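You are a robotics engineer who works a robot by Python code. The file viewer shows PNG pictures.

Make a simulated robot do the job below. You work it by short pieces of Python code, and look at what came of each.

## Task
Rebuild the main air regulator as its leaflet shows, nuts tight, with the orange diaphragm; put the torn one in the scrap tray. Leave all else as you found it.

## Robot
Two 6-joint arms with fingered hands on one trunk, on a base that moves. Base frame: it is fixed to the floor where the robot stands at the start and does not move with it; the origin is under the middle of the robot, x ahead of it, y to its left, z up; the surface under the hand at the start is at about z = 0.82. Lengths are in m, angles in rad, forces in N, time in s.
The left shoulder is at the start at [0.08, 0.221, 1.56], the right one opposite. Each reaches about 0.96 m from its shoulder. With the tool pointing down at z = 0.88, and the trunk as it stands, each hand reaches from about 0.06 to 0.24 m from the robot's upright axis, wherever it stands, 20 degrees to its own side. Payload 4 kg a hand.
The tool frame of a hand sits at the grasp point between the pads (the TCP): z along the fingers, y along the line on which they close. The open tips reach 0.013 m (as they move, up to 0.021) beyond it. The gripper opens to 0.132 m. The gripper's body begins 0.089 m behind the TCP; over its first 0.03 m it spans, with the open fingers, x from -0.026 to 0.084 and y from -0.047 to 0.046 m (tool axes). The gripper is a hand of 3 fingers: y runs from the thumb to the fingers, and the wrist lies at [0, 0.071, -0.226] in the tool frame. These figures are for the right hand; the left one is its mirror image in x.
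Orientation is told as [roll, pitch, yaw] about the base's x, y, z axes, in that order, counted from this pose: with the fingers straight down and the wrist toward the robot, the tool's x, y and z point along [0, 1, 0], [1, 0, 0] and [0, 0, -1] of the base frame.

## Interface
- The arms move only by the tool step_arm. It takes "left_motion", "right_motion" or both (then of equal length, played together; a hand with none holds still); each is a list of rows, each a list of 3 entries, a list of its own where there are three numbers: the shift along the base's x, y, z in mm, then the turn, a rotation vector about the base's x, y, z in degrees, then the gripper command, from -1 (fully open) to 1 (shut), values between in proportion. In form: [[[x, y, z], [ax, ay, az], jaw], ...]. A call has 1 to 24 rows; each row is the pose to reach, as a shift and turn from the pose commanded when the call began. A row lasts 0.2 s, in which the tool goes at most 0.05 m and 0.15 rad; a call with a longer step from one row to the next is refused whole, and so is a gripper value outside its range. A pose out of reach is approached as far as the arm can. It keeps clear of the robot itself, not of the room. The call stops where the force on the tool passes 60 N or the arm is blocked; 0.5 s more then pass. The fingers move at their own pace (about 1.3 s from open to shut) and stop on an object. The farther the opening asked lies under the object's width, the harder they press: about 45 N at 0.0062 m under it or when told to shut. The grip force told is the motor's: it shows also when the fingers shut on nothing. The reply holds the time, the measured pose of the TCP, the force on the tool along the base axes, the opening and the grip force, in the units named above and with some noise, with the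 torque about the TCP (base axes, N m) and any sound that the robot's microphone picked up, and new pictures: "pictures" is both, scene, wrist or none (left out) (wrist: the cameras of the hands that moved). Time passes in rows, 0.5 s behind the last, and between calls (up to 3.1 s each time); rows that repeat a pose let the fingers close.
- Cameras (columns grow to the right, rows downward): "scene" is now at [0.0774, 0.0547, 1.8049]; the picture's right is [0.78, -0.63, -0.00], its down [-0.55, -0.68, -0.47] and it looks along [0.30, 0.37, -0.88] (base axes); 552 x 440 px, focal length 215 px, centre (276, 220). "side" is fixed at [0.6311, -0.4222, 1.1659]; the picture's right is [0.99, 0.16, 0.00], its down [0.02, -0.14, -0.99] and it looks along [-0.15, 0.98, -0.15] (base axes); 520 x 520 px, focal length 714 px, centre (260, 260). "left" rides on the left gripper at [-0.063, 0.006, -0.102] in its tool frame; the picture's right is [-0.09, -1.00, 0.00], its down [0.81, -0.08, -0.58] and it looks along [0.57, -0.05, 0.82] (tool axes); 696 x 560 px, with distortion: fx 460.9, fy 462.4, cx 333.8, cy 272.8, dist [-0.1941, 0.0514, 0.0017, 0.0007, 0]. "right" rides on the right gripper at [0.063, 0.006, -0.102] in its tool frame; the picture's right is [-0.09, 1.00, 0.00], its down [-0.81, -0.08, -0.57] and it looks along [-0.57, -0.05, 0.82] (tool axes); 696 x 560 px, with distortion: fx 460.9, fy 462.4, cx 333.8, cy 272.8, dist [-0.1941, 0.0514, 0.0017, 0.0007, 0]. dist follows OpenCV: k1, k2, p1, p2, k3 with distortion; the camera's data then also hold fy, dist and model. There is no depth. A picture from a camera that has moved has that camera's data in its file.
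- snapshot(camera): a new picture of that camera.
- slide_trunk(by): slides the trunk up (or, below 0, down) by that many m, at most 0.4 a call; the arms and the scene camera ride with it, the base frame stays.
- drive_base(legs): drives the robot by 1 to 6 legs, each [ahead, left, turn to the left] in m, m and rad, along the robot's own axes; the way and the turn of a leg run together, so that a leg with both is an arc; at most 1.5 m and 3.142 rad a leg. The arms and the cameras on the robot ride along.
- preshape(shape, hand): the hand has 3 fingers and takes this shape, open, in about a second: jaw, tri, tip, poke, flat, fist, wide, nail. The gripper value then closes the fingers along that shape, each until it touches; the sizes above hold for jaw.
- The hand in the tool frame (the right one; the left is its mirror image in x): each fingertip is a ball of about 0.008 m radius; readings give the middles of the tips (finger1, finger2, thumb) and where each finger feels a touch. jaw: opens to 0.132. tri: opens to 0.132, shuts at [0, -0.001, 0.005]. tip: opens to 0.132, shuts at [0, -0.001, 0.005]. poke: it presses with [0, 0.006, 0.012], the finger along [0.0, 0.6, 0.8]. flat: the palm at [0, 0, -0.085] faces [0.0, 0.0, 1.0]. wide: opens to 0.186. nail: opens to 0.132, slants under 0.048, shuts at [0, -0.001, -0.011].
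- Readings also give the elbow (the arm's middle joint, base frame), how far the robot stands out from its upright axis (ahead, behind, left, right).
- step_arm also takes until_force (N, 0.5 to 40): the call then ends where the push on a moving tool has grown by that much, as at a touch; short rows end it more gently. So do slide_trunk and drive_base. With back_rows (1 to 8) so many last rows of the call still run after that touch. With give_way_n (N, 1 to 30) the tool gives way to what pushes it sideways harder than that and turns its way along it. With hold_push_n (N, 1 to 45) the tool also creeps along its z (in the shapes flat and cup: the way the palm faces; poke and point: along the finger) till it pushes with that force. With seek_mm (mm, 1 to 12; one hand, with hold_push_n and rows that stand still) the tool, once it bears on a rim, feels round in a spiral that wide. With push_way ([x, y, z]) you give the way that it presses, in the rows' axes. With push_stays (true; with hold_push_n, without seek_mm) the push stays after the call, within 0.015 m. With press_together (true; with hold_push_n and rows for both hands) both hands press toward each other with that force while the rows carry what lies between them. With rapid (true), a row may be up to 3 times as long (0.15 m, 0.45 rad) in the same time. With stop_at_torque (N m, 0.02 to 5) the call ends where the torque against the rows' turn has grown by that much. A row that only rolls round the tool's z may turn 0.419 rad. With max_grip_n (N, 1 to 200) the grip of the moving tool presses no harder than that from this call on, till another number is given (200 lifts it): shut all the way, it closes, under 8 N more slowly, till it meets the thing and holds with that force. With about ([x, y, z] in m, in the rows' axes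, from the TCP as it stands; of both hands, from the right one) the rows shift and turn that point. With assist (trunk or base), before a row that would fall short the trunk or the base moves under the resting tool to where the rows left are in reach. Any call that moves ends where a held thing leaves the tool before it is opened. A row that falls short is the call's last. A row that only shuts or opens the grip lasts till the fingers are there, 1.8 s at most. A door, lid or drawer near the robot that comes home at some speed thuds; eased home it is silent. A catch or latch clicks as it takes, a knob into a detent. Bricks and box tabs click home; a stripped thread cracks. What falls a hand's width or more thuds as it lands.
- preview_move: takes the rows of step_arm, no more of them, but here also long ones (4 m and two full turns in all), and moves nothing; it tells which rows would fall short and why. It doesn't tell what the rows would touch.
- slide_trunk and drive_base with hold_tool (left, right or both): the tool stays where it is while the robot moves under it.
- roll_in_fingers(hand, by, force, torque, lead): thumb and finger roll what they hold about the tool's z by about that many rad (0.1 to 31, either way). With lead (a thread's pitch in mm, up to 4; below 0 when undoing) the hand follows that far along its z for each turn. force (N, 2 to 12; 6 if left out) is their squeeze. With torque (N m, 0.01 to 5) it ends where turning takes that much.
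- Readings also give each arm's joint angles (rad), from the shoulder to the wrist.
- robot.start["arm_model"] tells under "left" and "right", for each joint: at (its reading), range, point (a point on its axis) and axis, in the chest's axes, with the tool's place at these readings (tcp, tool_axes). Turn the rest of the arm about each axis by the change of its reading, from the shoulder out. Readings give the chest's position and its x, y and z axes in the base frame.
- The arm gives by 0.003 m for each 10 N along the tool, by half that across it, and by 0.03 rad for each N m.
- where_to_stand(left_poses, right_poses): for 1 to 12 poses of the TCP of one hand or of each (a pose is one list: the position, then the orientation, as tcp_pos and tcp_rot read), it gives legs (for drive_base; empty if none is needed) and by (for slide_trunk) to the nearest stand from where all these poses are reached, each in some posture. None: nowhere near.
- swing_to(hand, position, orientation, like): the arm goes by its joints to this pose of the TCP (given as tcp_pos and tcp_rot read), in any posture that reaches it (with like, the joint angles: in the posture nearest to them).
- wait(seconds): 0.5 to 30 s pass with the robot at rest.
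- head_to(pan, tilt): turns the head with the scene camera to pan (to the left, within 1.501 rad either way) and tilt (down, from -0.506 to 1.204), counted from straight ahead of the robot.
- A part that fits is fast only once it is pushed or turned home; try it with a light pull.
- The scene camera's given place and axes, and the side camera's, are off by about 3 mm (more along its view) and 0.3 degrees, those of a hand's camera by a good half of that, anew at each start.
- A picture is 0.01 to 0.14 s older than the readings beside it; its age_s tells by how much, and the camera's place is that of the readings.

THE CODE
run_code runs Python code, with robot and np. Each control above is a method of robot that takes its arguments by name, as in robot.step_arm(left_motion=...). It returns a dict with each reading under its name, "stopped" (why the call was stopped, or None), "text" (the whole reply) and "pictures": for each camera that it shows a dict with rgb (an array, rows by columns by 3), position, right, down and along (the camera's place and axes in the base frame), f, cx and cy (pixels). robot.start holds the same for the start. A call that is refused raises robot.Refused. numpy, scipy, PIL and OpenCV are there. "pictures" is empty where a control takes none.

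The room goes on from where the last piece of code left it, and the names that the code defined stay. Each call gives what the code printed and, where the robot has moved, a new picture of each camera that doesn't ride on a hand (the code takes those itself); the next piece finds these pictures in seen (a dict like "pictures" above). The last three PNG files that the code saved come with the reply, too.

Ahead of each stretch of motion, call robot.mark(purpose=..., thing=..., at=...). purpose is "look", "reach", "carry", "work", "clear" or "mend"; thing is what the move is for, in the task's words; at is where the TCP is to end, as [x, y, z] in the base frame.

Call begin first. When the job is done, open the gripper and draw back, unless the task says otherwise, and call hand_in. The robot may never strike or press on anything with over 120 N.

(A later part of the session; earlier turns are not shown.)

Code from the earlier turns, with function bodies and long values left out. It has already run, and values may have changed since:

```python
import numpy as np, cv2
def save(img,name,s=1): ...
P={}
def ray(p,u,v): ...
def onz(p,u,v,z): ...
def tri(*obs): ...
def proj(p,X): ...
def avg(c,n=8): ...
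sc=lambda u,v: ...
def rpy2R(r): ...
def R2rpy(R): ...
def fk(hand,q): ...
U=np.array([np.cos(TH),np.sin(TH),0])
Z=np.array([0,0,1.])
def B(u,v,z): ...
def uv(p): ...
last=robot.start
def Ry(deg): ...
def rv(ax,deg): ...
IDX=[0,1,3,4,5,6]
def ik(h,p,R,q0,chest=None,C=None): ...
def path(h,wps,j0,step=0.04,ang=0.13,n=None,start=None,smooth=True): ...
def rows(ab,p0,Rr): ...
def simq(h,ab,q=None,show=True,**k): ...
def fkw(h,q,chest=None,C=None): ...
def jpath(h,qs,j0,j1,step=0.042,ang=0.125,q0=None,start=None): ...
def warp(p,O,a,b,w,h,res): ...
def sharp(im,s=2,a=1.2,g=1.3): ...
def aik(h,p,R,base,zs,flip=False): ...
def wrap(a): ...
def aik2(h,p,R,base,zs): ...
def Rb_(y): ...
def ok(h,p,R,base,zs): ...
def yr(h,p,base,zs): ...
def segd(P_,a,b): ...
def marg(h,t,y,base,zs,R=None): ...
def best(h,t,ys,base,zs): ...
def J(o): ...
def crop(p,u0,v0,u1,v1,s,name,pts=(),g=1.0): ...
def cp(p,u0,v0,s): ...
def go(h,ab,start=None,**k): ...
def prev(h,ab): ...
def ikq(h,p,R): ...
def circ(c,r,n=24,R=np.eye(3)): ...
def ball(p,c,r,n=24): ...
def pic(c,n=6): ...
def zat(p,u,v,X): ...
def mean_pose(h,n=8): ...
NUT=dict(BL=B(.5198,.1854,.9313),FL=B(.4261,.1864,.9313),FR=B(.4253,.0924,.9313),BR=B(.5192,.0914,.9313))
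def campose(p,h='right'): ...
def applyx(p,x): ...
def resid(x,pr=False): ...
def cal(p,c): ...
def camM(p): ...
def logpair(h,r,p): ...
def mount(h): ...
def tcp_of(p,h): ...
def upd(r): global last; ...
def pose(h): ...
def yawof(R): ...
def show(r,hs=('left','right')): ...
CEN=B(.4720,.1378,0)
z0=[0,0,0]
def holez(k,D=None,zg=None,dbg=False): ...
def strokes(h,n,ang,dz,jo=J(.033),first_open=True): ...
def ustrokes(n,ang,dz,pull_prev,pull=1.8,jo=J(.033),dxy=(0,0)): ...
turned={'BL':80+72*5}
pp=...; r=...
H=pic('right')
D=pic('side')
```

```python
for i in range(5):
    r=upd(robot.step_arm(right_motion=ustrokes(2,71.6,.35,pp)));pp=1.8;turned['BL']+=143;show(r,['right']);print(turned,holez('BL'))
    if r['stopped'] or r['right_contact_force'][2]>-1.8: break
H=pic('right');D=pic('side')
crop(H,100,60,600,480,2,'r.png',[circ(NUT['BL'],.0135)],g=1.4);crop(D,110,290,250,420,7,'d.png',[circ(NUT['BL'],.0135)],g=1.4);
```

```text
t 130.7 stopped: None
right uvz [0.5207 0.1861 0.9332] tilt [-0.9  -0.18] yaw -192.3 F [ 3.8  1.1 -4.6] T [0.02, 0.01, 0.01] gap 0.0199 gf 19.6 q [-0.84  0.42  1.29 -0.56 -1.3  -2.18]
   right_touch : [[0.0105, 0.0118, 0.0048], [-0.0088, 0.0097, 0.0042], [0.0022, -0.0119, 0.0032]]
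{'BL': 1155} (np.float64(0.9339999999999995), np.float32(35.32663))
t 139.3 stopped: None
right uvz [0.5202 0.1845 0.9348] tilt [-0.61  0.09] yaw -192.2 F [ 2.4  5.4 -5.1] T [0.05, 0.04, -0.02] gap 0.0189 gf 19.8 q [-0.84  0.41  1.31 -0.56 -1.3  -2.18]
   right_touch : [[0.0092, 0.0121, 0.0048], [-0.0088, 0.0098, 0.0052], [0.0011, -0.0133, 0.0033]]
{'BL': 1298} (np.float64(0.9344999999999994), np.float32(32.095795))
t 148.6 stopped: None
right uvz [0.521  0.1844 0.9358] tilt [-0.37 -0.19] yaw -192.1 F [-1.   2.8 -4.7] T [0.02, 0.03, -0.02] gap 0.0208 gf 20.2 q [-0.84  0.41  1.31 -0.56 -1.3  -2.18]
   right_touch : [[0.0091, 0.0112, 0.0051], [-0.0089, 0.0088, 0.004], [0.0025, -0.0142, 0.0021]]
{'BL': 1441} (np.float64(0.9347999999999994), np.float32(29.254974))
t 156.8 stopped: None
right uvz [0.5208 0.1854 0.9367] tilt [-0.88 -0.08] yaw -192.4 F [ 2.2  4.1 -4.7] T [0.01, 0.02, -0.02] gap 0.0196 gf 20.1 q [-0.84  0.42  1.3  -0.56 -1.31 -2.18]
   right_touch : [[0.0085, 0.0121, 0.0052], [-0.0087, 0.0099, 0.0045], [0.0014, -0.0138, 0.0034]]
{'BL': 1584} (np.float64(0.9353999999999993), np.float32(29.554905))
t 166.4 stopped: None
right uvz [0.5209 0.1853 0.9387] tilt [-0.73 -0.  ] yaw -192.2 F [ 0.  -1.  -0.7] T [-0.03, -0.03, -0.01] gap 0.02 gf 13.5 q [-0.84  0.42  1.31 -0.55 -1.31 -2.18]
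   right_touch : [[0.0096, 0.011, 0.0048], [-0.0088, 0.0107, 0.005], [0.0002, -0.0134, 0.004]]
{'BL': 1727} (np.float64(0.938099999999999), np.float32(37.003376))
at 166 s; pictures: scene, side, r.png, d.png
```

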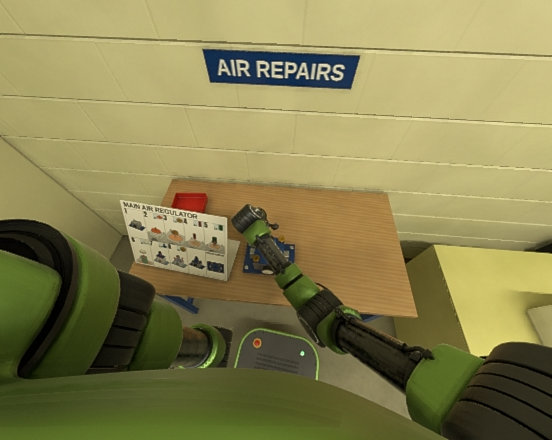

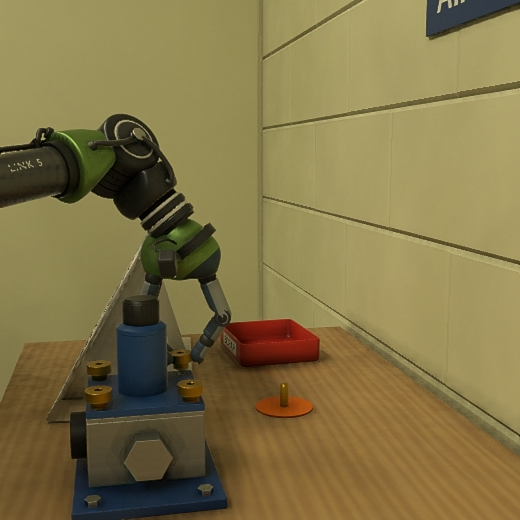

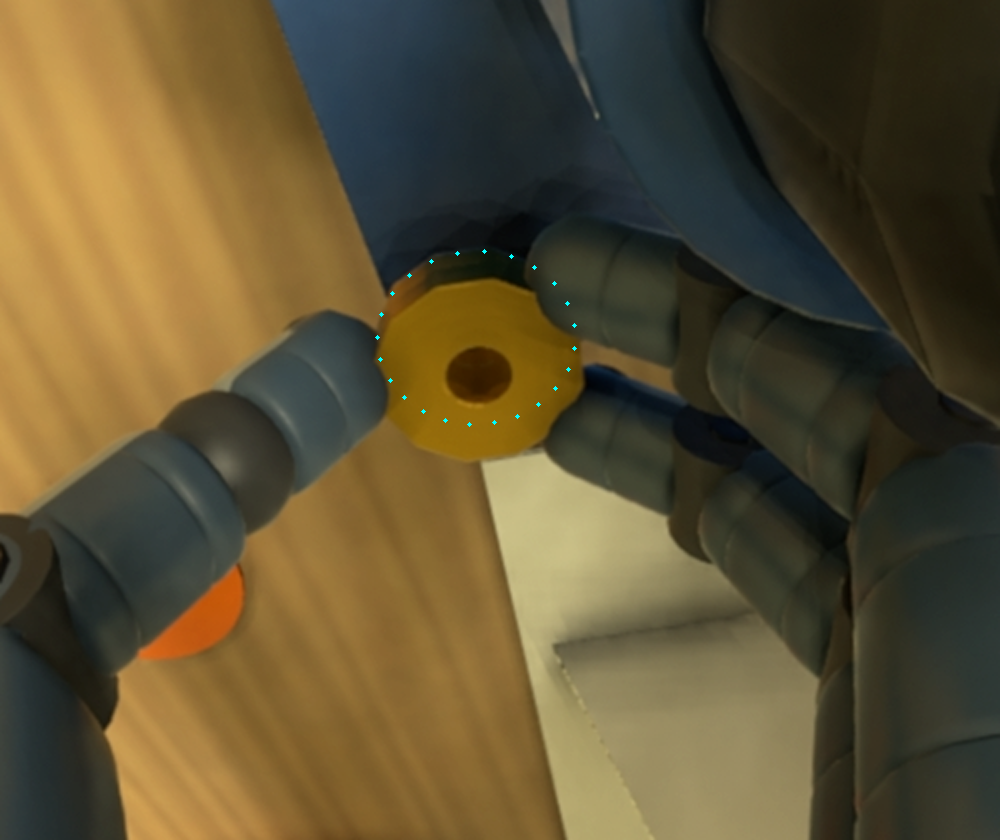

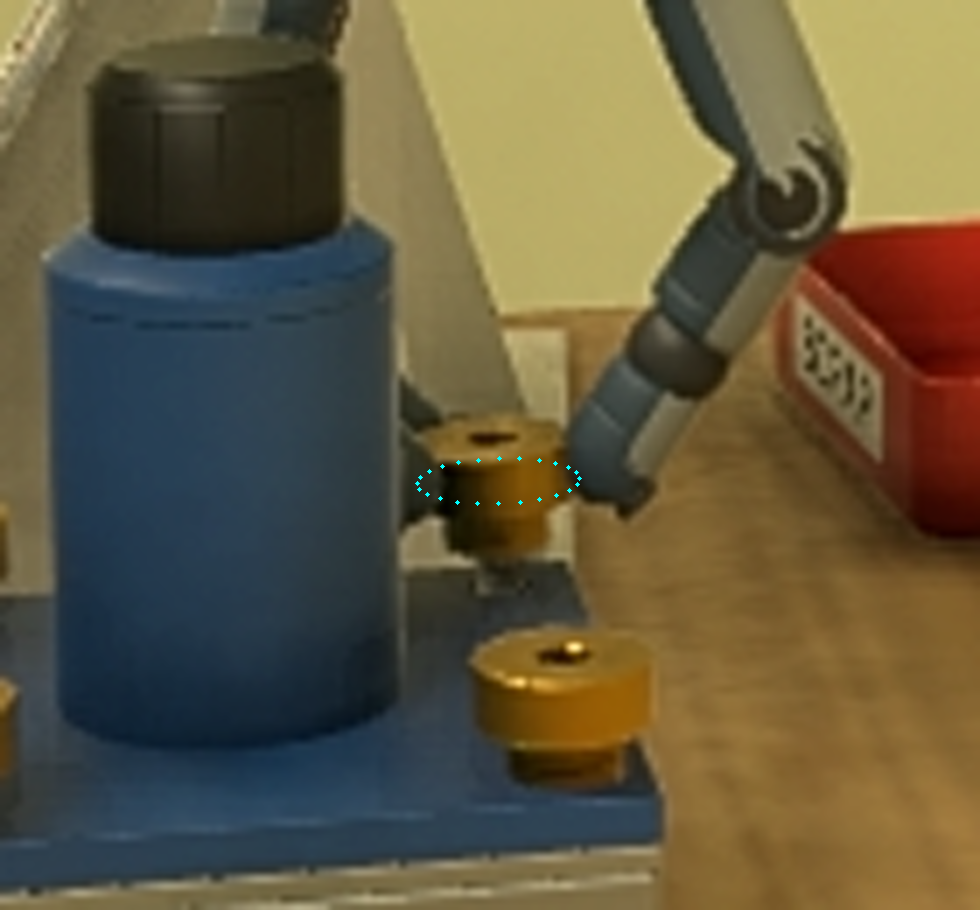

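```python
def vert(R):
    return Ry(np.degrees(R2rpy(R)[2]))
def setdown(h,depth,jaw=1,f=3,step=.003):
    n=int(np.ceil(depth/step))
    return upd(robot.step_arm(**{h+'_motion':[[[0,0,-depth*1000*(i+1)/n],[0,0,0],jaw] for i in range(n)]},until_force=f))
PARK=dict(BL=B(.60,.02,0),FR=B(.35,.02,0),BR=B(.61,.12,0),FL=B(.34,.2,0))
p0,R0_=pose('right');Rg=Rb_(-195)
robot.mark(purpose='carry',thing='back-left nut',at=(PARK['BL']+[0,0,.839]).tolist())
ab=[(p0+[0,0,z],R0_,1) for z in (.004,.012,.022)]
ab+=path('right',[(B(.56,.185,.972),Rg,1),(B(.60,.11,.94),Rg,1),(PARK['BL']+[0,0,.875],Rg,1),(PARK['BL']+[0,0,.846],Rg,1)],1,step=.03,start=(ab[-1][0],R0_))
if prev('right',ab):
    r=go('right',ab);show(r,['right'])
    if not r['stopped']:
        r=setdown('right',.012);show(r,['right'])
H=pic('right');D=pic('side')
crop(H,100,60,600,480,2,'r.png',g=1.4);crop(D,110,290,320,520,4,'d.png',g=1.4);
```

```text
14 every row is in reach
t 170.4 stopped: None
right uvz [0.5997 0.0186 0.8464] tilt [-0.17  0.15] yaw -194.9 F [-0.4  0.5  0.3] T [-0.02, 0.01, 0.01] gap 0.0193 gf 14.1 q [-0.49  0.38  1.08 -0.48 -0.93 -2.33]
   right_touch : [[0.0094, 0.0106, 0.0051], [-0.0089, 0.0117, 0.0055], [-0.0009, -0.0132, 0.004]]
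t 171.9 stopped: stopped in row 4 (right hand): the force on the tool changed by as much as was asked; the commanded pose now lies on the row's line, as far along as the tool got
right uvz [0.6001 0.0194 0.839 ] tilt [-0.14  0.16] yaw -194.8 F [-0.8  0.2  1.6] T [0.02, 0.08, 0.0] gap 0.0199 gf 16.7 q [-0.49  0.39  1.04 -0.5  -0.91 -2.31]
   right_touch : [[0.0092, 0.0106, 0.0056], [-0.009, 0.0124, 0.0054], [-0.0011, -0.0132, 0.0034]]
   stopped in row 4 (right hand) : the force on the tool changed by as much as was asked; the commanded pose now lies on the row's line, as far along as the tool got
at 172 s; pictures: scene, side, r.png, d.png
```

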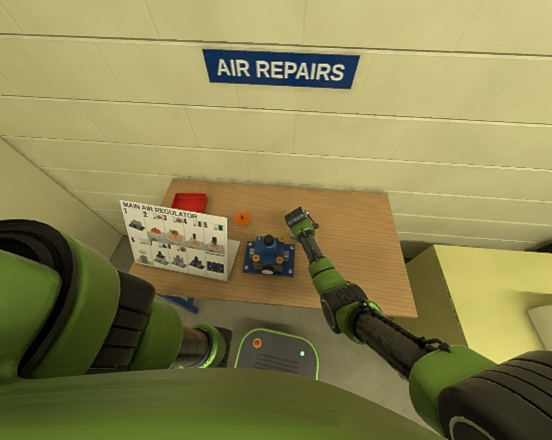

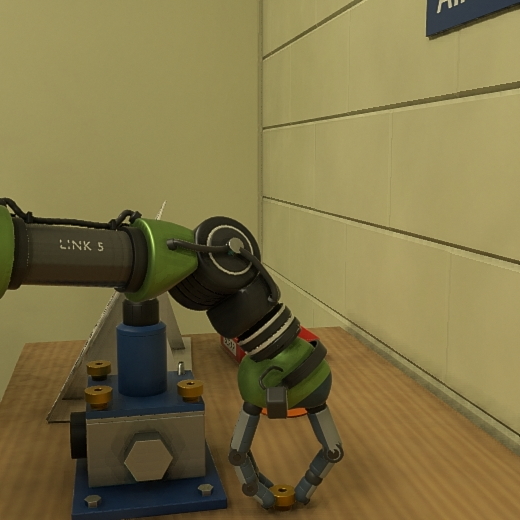

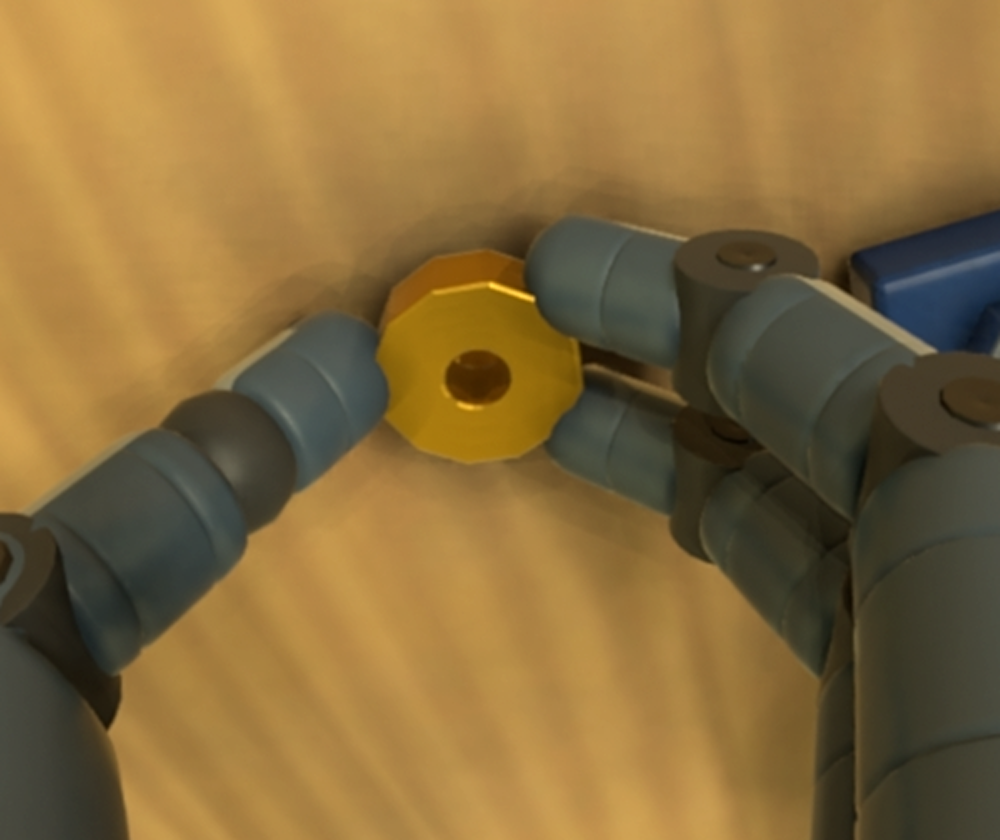

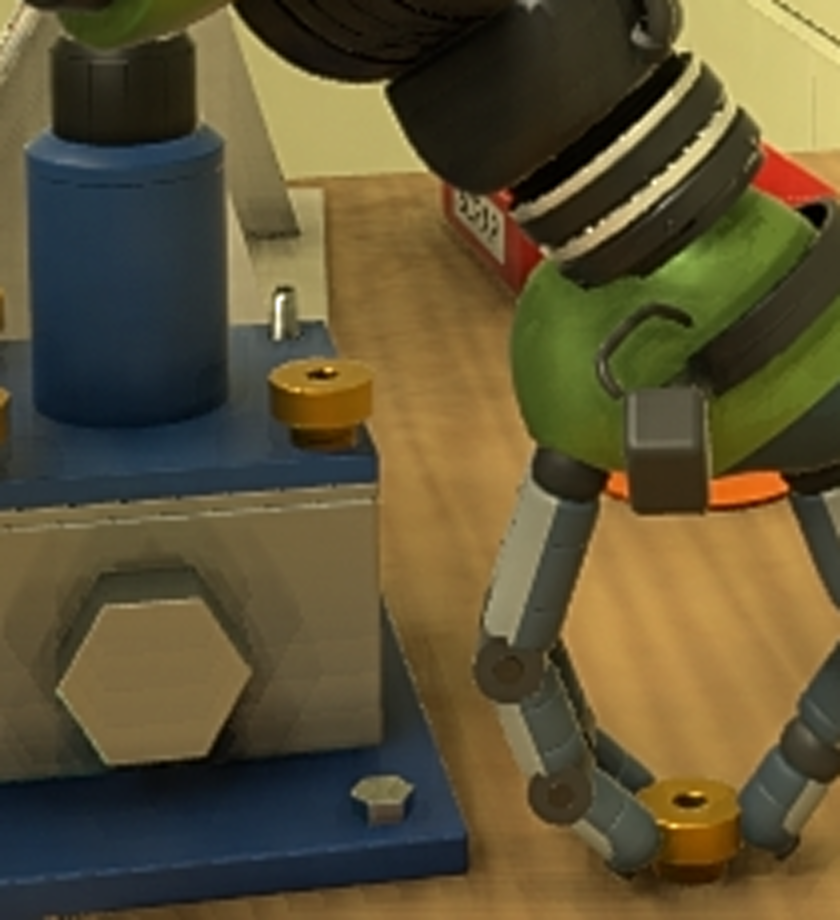

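```python
h2=cp(H,100,60,2);PARK['BL']=onz(*h2(478,375),.8383);print(uv(PARK['BL']),pose('right')[1].T@(PARK['BL']-pose('right')[0]))
from scipy.spatial import cKDTree
def cyl(c,r,z0,z1,n=24):
    o=[circ([c[0],c[1],z],r,n) for z in np.arange(z0,z1+.002,.004).clip(z0,z1)]+[circ([c[0],c[1],z1],r*k,n) for k in (.3,.65)]
    return np.vstack(o)
def boxp(c,a,b,z0,z1,ang=-.7,st_=.005):
    g=np.array([[x,y,z] for x in np.linspace(-a,a,int(2*a/st_)+2) for y in np.linspace(-b,b,int(2*b/st_)+2) for z in np.linspace(z0,z1,int((z1-z0)/st_)+2) if abs(abs(x)-a)<1e-9 or abs(abs(y)-b)<1e-9 or abs(z-z1)<1e-9])
    return g@rv(Z,21.8+ang).T+[c[0],c[1],0]
def leafpts(c,ang):
    g=[[u,v,z] for v in np.linspace(-.212,.212,60) for u,z in zip(np.linspace(-.095,.055,40),np.linspace(.82,1.086,40))]
    g+=[[u,v,z] for v in (-.15,.15) for z in np.linspace(.82,1.02,25) for u in np.linspace(-.095+(z-.82)*.56,.085-(z-.82)*.33,12)]
    return np.array(g)@rv(Z,21.8+ang).T+c
OB=dict(leaf=leafpts(B(.477,.507,0),-7),body=np.vstack([boxp(CEN,.06,.06,.82,.905),boxp(CEN,.074,.109,.82,.83),boxp(CEN,.022,.082,.845,.888),boxp(CEN-U*.068,.01,.025,.843,.892)]),
   bonnet=np.vstack([boxp(CEN,.06,.06,.905,.913),cyl(CEN,.027,.913,.988),cyl(CEN,.0195,.988,1.0145)]),new=np.vstack([cyl(B(.673,.291,0),.04,.82,.823),cyl(B(.673,.291,0),.005,.82,.854)]))
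for k in ('FL','FR','BR'): OB['n'+k]=cyl(NUT[k],.0135,.913,.931)
OB['nBL']=cyl(PARK['BL'],.0135,.82,.838)
def spheres(h,p,R,j):
    s=1 if h=='right' else -1;g=.066*(1-j)/2;g=max(g,.01)
    T_=[('palm',0,0,-.122,.043),('link',0,.03,-.17,.042),('cam',.072*s,.006,-.114,.017),('camarm',.05*s,.006,-.11,.01),('box',-.045*s,0,-.118,.022)]
    for x,sg in ((.012,1),(-.012,1),(0,-1)):
        kn=.046+(g-.01)*.3
        T_+=[('tip',x,sg*(g+.008),.005,.0085),('k2',x,sg*(.033+(g-.01)*.68),-.012,.011),('k1',x,sg*kn,-.045,.012),('prox',x,sg*(kn+.025)/2,-.067,.011),('mid',x,sg*(kn+.033+(g-.01)*.68)/2,-.028,.01)]
    out=[(n,p+R@np.array([x,y,z]),r_) for n,x,y,z,r_ in T_]
    x,y,hd=last['robot x, y, heading'];a=aik2(h,p,R,(x,y,hd),ZS[0] or last['chest position'][2])
    if a is not None:
        out.append(('wrist',a[2],.052))
        for t in np.linspace(0,.9,12): out.append(('fore',a[1]+(a[2]-a[1])*t+Z*-.03*(1-t)*0,.068-.028*min(1,t*1.6)))
    return out
ZS=[None]
def clear(h,ab,skip=(),n=4):
    res={}
    for k,pts in OB.items():
        if k in skip: continue
        t=cKDTree(pts)
        for i,(p,R,j) in enumerate(ab):
            sp=spheres(h,p,R,j);dd=t.query(np.array([c for _,c,_ in sp]))[0]-np.array([r_ for *_,r_ in sp]);m=int(dd.argmin())
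            if k not in res or dd[m]<res[k][0]: res[k]=(round(float(dd[m]),3),k,sp[m][0],i)
    return sorted(res.values())[:n]
for yv in (-250,-246,-210,-176,-172): print(yv,ikq('right',NUT['FR'],Rb_(yv))[IDX],clear('right',[(NUT['FR'],Rb_(yv),J(.033))],['nFR'],2))
for yv in (-264,-192): print('BL',yv,clear('right',[(NUT['BL'],Rb_(yv),J(.033))],[],2))
p0,R0_=pose('right');Rg=Rb_(-245)
ab=[(p0,R0_,J(.036)),(p0+[0,0,.012],R0_,J(.036))]
ab+=path('right',[(B(.585,.005,.90),Rb_(-200),J(.036)),(B(.50,.02,.955),Rb_(-222),J(.038)),(NUT['FR']+B(0,-.008,.034),Rg,J(.038)),(NUT['FR']+[0,0,.018],Rg,J(.038))],J(.036),start=(ab[-1][0],R0_))
print(clear('right',ab));prev('right',ab)
```

```text
[0.5989 0.0192 0.8383] [0.0005 0.0011 0.0007]
-250 [-0.8413  0.2324  1.5406 -0.7054 -1.9638 -1.4184] [(0.004, 'bonnet', 'tip', 0), (0.012, 'body', 'tip', 0)]
-246 [-0.8448  0.2198  1.5578 -0.7122 -1.9249 -1.4744] [(0.004, 'bonnet', 'tip', 0), (0.012, 'body', 'tip', 0)]
-210 [-0.8435  0.1033  1.7078 -0.654  -1.5549 -1.9747] [(0.004, 'bonnet', 'tip', 0), (0.012, 'body', 'tip', 0)]
-176 [-0.7807  0.0171  1.8095 -0.3856 -1.2436 -2.5394] [(0.004, 'bonnet', 'tip', 0), (0.012, 'body', 'tip', 0)]
-172 [-0.7697  0.0104  1.8171 -0.3389 -1.2166 -2.6173] [(0.001, 'bonnet', 'k1', 0), (0.012, 'body', 'tip', 0)]
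BL -264 [(0.004, 'bonnet', 'tip', 0), (0.012, 'body', 'tip', 0)]
BL -192 [(0.004, 'bonnet', 'tip', 0), (0.012, 'body', 'tip', 0)]
[(0.005, 'nBL', 'tip', 0), (0.01, 'nFR', 'tip', 11), (0.016, 'bonnet', 'k2', 11), (0.017, 'body', 'k2', 0)]
12 every row is in reach
at 172 s; pictures: scene, side
```

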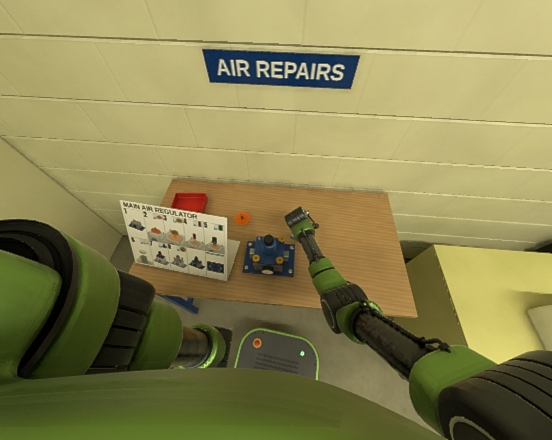

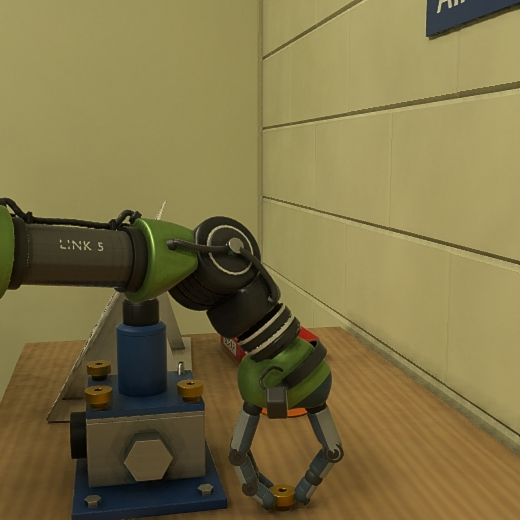

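```python
from scipy.ndimage import map_coordinates,gaussian_filter
from scipy.optimize import minimize
def edge_score(p,img,X,r,n=48,dr=.0004,R=np.eye(3)):
    a=proj(p,circ(X,r-dr,n,R));b=proj(p,circ(X,r+dr,n,R))
    f=lambda q:np.stack([map_coordinates(img[...,c],[q[:,1],q[:,0]],order=1) for c in range(3)],1)
    return np.sqrt(np.linalg.norm(f(a)-f(b),axis=1)).mean()
def fitc(p,X0,rads,rng=.004,dz=None):
    img=gaussian_filter(p['rgb'].astype(float),(0.7,0.7,0));dz=dz or [0]*len(rads)
    sc_=lambda e:-sum(edge_score(p,img,X0+[e[0],e[1],z],r) for r,z in zip(rads,dz))
    g=np.arange(-rng,rng+1e-6,.0005);b=min((sc_((x,y)),x,y) for x in g for y in g)
    s_=minimize(lambda e:sc_(e*1e-3),np.array(b[1:])*1e3,method='Nelder-Mead',options=dict(xatol=.02,fatol=1e-3,initial_simplex=np.array(b[1:])*1e3+np.array([[0,0],[.3,0],[0,.3]])))
    return X0+[s_.x[0]*1e-3,s_.x[1]*1e-3,0],-s_.fun
robot.mark(purpose='reach',thing='front-right nut',at=NUT['FR'].tolist())
r=go('right',ab);show(r,['right'])
H=pic('right');X,sc_=fitc(H,NUT['FR'],[.0043,.0133]);print(uv(X),uv(NUT['FR']),sc_)
crop(H,140,60,540,400,3,'r.png',[circ(X,.0133),circ(X,.0043,12)],g=1.3);
```

```text
t 175.8 stopped: None
right uvz [0.4272 0.0902 0.9481] tilt [-0.01 -0.36] yaw -245.3 F [-0.5 -0.4 -1. ] T [0.0, 0.0, -0.03] gap 0.0383 gf 0.0 q [-0.85  0.22  1.61 -0.73 -1.96 -1.52]
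[0.4248 0.0905 0.9308] [0.4244 0.0914 0.9308] 14.085364814109404
at 176 s; pictures: scene, side, r.png
```

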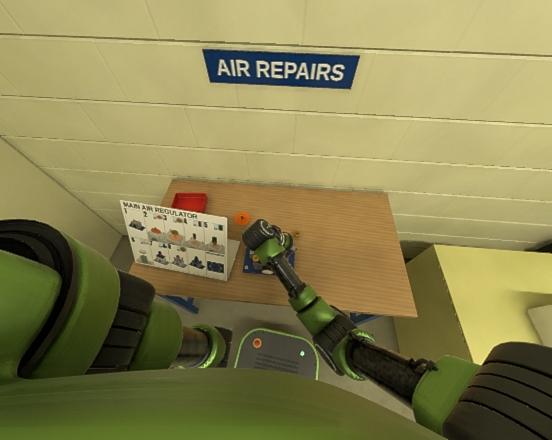

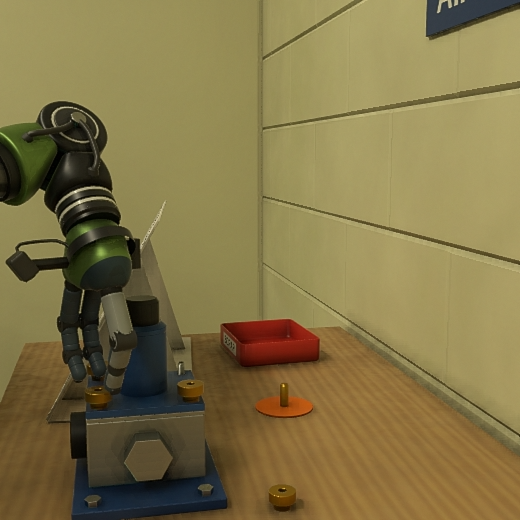

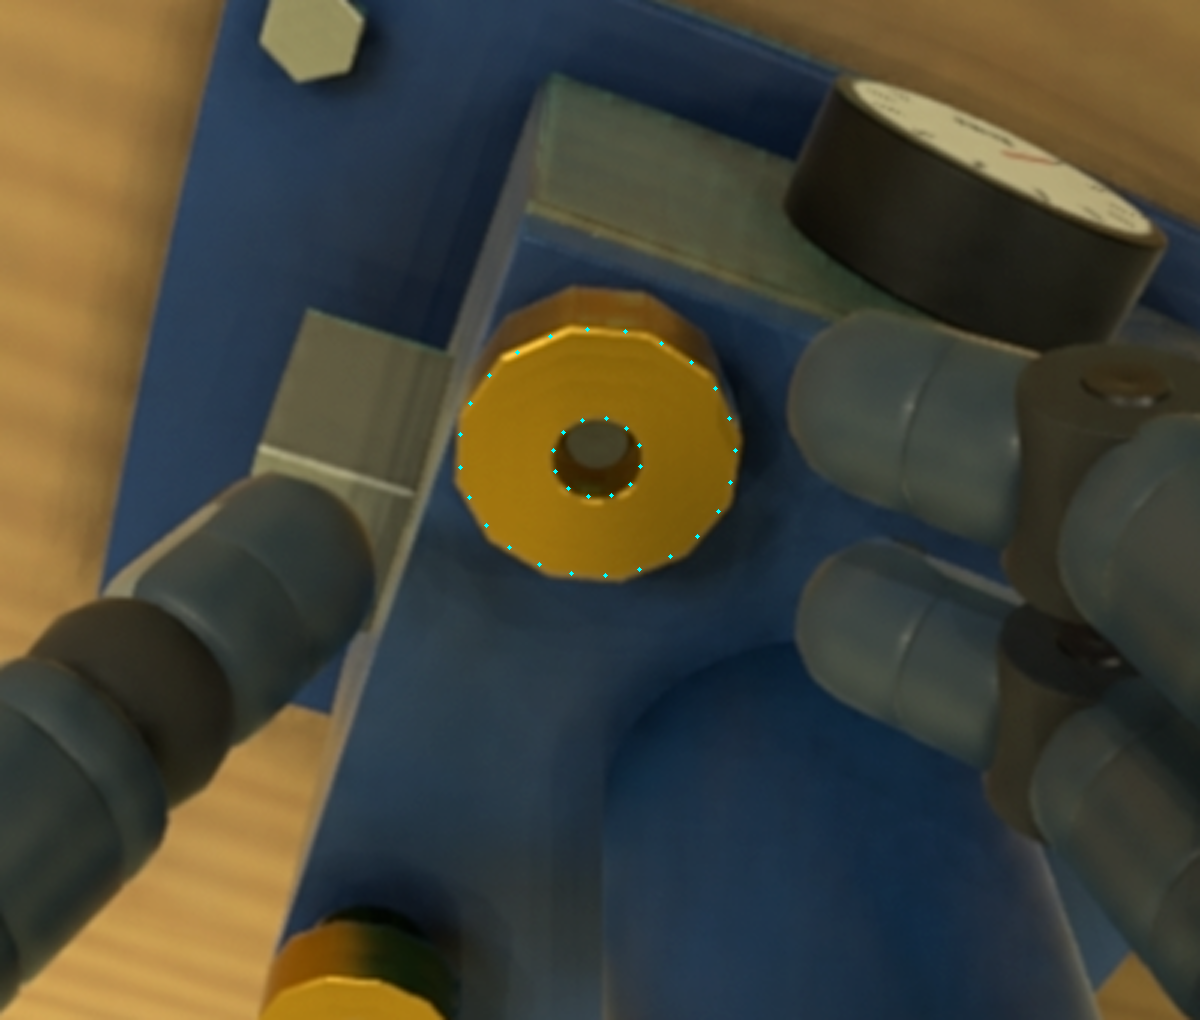

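```python
NUT['FR']=B(.4248,.0908,.9308)
def grab(h,tg,Rg,jo,f,jc=1,step=.008):
    p0,R0_=pose(h);n=max(1,int(np.ceil(np.linalg.norm(tg-p0)/step)))
    ab=path(h,[(tg,Rg,jo)],jo,n=n)+[(tg,Rg,jo),(tg,Rg,jc)]
    return go(h,ab,max_grip_n=f)
r=grab('right',NUT['FR']+[0,0,.0003],Rb_(-245.5),J(.034),25);show(r,['right'])
robot.mark(purpose='work',thing='front-right nut',at=NUT['FR'].tolist())
for a in (3,5,10):
    r=upd(robot.step_arm(right_motion=[[z0,[0,0,a],1]]));print(a,r['right_torque'],r['right_contact_force'],yawof(pose('right')[1]),r['right_finger_force'])
r=upd(robot.step_arm(right_motion=[[z0,[0,0,a],1] for a in (17,34,51)]));show(r,['right']);print(holez('FR'),holez('FR',cal(P['side'],'side')))
H=pic('right');crop(H,100,60,600,480,2,'r.png',[circ(NUT['FR'],.0135)],g=1.4);
```

```text
t 177.9 stopped: None
right uvz [0.4235 0.0908 0.9318] tilt [-0.15  0.08] yaw -245.3 F [-0.1  0.7  0.5] T [-0.01, -0.01, -0.01] gap 0.0195 gf 17.8 q [-0.85  0.2   1.59 -0.71 -1.93 -1.48]
   left_mean force : [-0.05, -0.27, 0.02]
   right_mean force : [0.37, 0.08, -0.07]
   right_touch : [[0.0073, 0.0077, 0.0054], [-0.0075, 0.0115, 0.0055], [-0.0004, -0.0143, 0.0036]]
3 [0.06, 0.06, -0.08] [-0.6, -0.1, -0.6] -242.67264614831998 17.9
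5 [0.05, 0.06, -0.04] [-0.3, -3.0, -0.7] -237.64531366301856 21.9
10 [0.01, 0.02, -0.04] [0.3, -2.1, -0.2] -227.73369723931737 22.5
t 181.6 stopped: None
right uvz [0.4231 0.0899 0.9318] tilt [-0.23  0.08] yaw -176.4 F [ 2.7 -3.5 -0.4] T [-0.02, 0.05, -0.04] gap 0.0189 gf 25.1 q [-0.78  0.    1.83 -0.39 -1.25 -2.53]
   right_touch : [[0.0085, 0.0068, 0.005], [-0.0081, 0.0114, 0.0046], [-0.0004, -0.0142, 0.0028]]
(np.float64(0.9308999999999998), np.float32(37.103577)) (np.float64(0.9306999999999999), np.float32(49.210873))
at 182 s; pictures: scene, side, r.png
```

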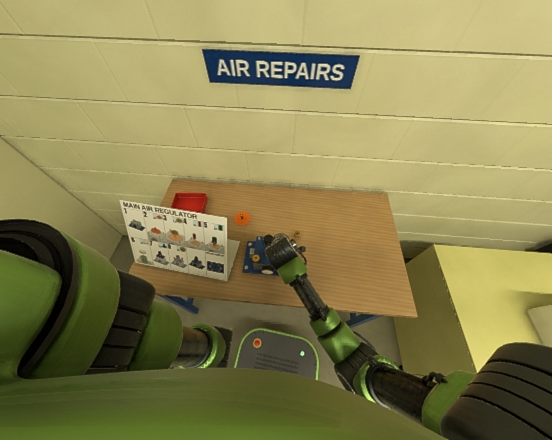

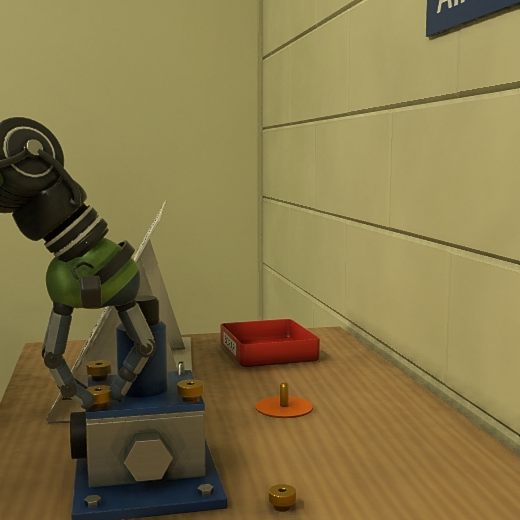

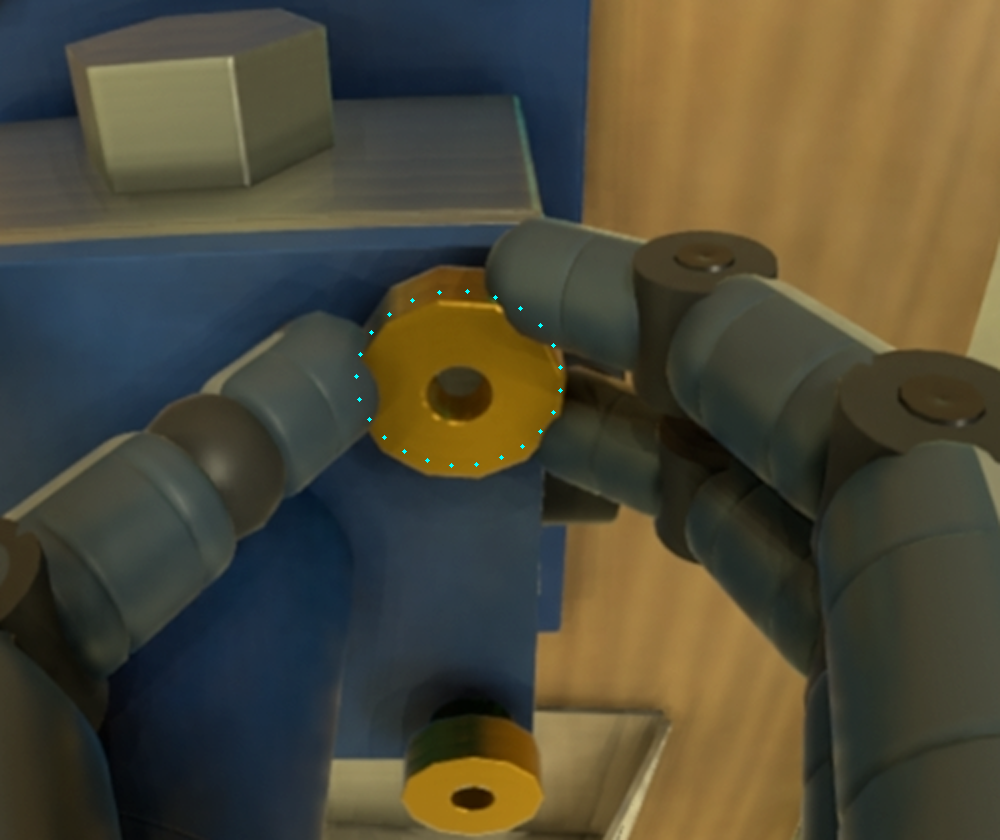

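```python
def undo(h,k,ang,ncalls=14,gain=.4):
    global pp
    for i in range(ncalls):
        z,_=holez(k,zg=.9306+min(turned[k],1600)/360*.00113);p,R=pose(h)
        pull=1.8 if turned[k]+2*ang>=1530 else 0
        e=(NUT[k]-p)*1000;dxy=tuple(np.clip(e[:2]*gain,-1,1).round(2))
        ez=(.9306+turned[k]/360*.00113-(p[2]-(.0005 if pp else 0)))*1000
        dz=float(np.clip(.22+.25*ez,-.2,.7))
        r=upd(robot.step_arm(**{h+'_motion':ustrokes(2,ang,dz,pp,pull=pull,dxy=dxy)}));pp=pull;turned[k]+=2*ang
        p,R=pose(h);z,s_=holez(k)
        print('t',r['time_s'],turned[k],'nut z %.4f (%.0f)'%(z,s_),uv(p),'F',r[h+'_contact_force'],'Tz',r[h+'_torque'][2],'gap',r[h+'_finger_gap'],[x for x in r if 'lean' in x or 'sound' in x or 'heard' in x])
        if r['stopped']: print(r['stopped']);break
        if pull and r[h+'_contact_force'][2]>-1.8: print('free?');break
    return r
turned['FR']=69;pp=0
r=undo('right','FR',69)
H=pic('right');D=pic('side')
crop(H,100,60,600,480,2,'r.png',[circ(NUT['FR'],.0135)],g=1.4);crop(D,40,290,220,430,6,'d.png',[circ(NUT['FR'],.0135)],g=1.4);
```

```text
t 189.3 207 nut z 0.9313 (40) [0.423  0.0899 0.9309] F [3.8, -1.5, 0.1] Tz -0.04 gap 0.0211 []
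t 196.5 345 nut z 0.9316 (36) [0.4239 0.0916 0.9301] F [0.0, 0.3, 0.2] Tz 0.05 gap 0.0186 []
t 204.2 483 nut z 0.9321 (36) [0.424  0.0899 0.9336] F [2.5, -2.4, 0.2] Tz -0.04 gap 0.0195 []
t 212.2 621 nut z 0.9325 (38) [0.4245 0.0907 0.9315] F [0.9, -3.6, -0.4] Tz -0.07 gap 0.0211 []
t 219.9 759 nut z 0.9327 (35) [0.4246 0.092  0.9339] F [-3.9, 1.0, -0.1] Tz -0.04 gap 0.0214 []
t 227.5 897 nut z 0.9333 (34) [0.4257 0.0923 0.9343] F [2.5, 2.5, -0.4] Tz -0.04 gap 0.0207 []
t 234.8 1035 nut z 0.9338 (38) [0.4238 0.0906 0.9323] F [3.8, 0.5, 0.6] Tz -0.03 gap 0.0194 []
t 242.6 1173 nut z 0.9341 (38) [0.4259 0.0923 0.9362] F [1.9, 3.2, -0.4] Tz -0.05 gap 0.0193 []
t 250.7 1311 nut z 0.9348 (41) [0.4259 0.09   0.9349] F [3.7, 2.0, 0.0] Tz -0.03 gap 0.0204 []
t 258.5 1449 nut z 0.9349 (39) [0.4258 0.0898 0.9349] F [4.5, -0.1, -0.2] Tz -0.03 gap 0.0213 []
t 267.0 1587 nut z 0.9353 (38) [0.4246 0.09   0.9346] F [4.8, -0.8, -6.0] Tz -0.05 gap 0.02 []
t 275.9 1725 nut z 0.9379 (26) [0.4243 0.0914 0.9391] F [1.6, -1.9, -0.1] Tz -0.04 gap 0.0197 []
free?
at 276 s; pictures: scene, side, r.png, d.png
```

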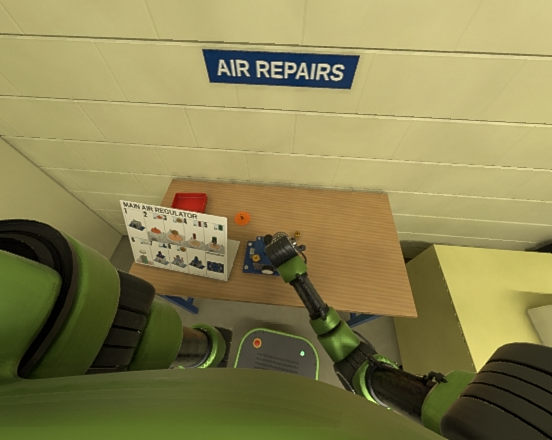

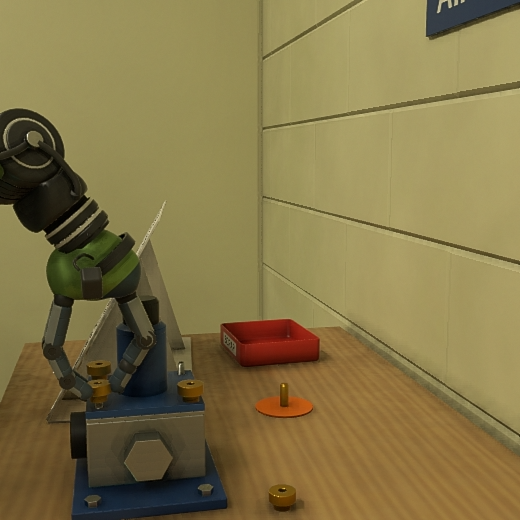

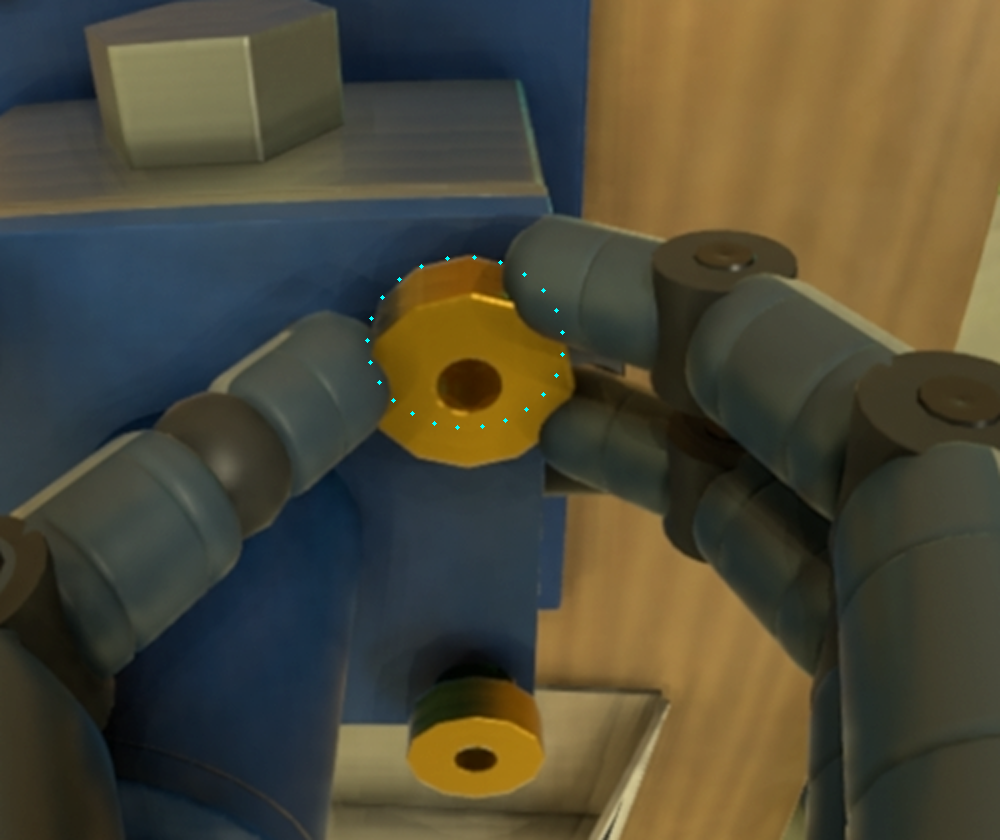

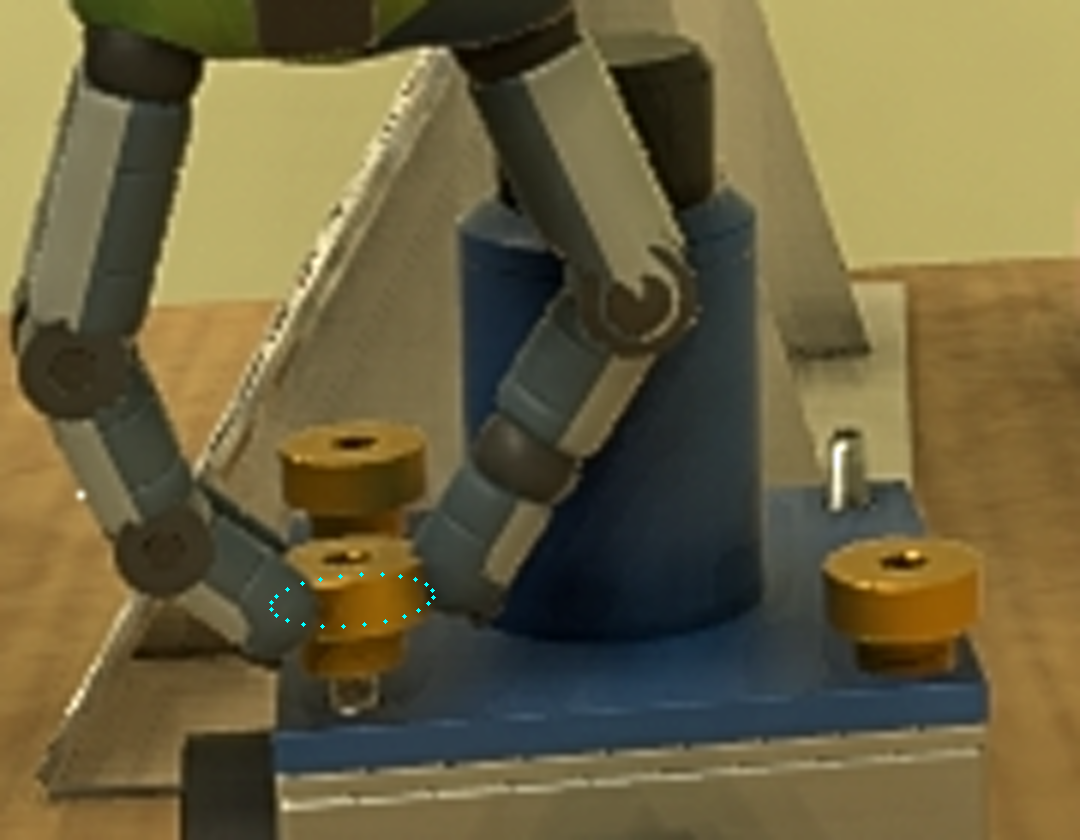

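```python
OB.pop('nFR')
p0,R0_=pose('right');Rg=Rb_(-190);PARK['FR']=B(.35,.0,0)
robot.mark(purpose='carry',thing='front-right nut',at=(PARK['FR']+[0,0,.84]).tolist())
ab=[(p0+[0,0,z],R0_,1) for z in (.004,.011,.019)]
ab+=path('right',[(B(.40,.055,.96),Rb_(-182),1),(B(.36,.01,.915),Rg,1),(PARK['FR']+[0,0,.87],Rg,1),(PARK['FR']+[0,0,.847],Rg,1)],1,step=.03,start=(ab[-1][0],R0_))
print(clear('right',ab))
if prev('right',ab):
    r=go('right',ab);show(r,['right'])
    if not r['stopped']:
        r=setdown('right',.012);show(r,['right'])
H=pic('right');crop(H,100,60,600,480,2,'r.png',g=1.4);
```

```text
[(0.005, 'bonnet', 'k1', 0), (0.025, 'body', 'tip', 0), (0.043, 'nBR', 'k2', 0), (0.064, 'nFL', 'tip', 0)]
11 every row is in reach
t 278.6 stopped: None
right uvz [ 0.3486 -0.0001  0.8445] tilt [-0.22 -0.35] yaw -189.9 F [-1.4  0.1 -1.1] T [0.01, 0.0, 0.0] gap 0.0198 gf 25.2 q [-0.74 -0.27  1.84 -0.54 -1.11 -2.22]
   right_touch : [[0.0096, 0.0089, 0.0049], [-0.0096, 0.0114, 0.0052], [-0.0009, -0.0141, 0.0028]]
t 280.1 stopped: stopped in row 4 (right hand): the force on the tool changed by as much as was asked; the commanded pose now lies on the row's line, as far along as the tool got
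right uvz [0.3494 0.0005 0.8394] tilt [-0.23 -0.35] yaw -189.9 F [ 0.8 -0.3  1.7] T [-0.02, -0.01, -0.01] gap 0.02 gf 25.2 q [-0.74 -0.27  1.83 -0.55 -1.09 -2.21]
   right_touch : [[0.0087, 0.0091, 0.0043], [-0.0101, 0.0114, 0.0035], [-0.0009, -0.0142, 0.0025]]
   stopped in row 4 (right hand) : the force on the tool changed by as much as was asked; the commanded pose now lies on the row's line, as far along as the tool got
at 280 s; pictures: scene, side, r.png
```

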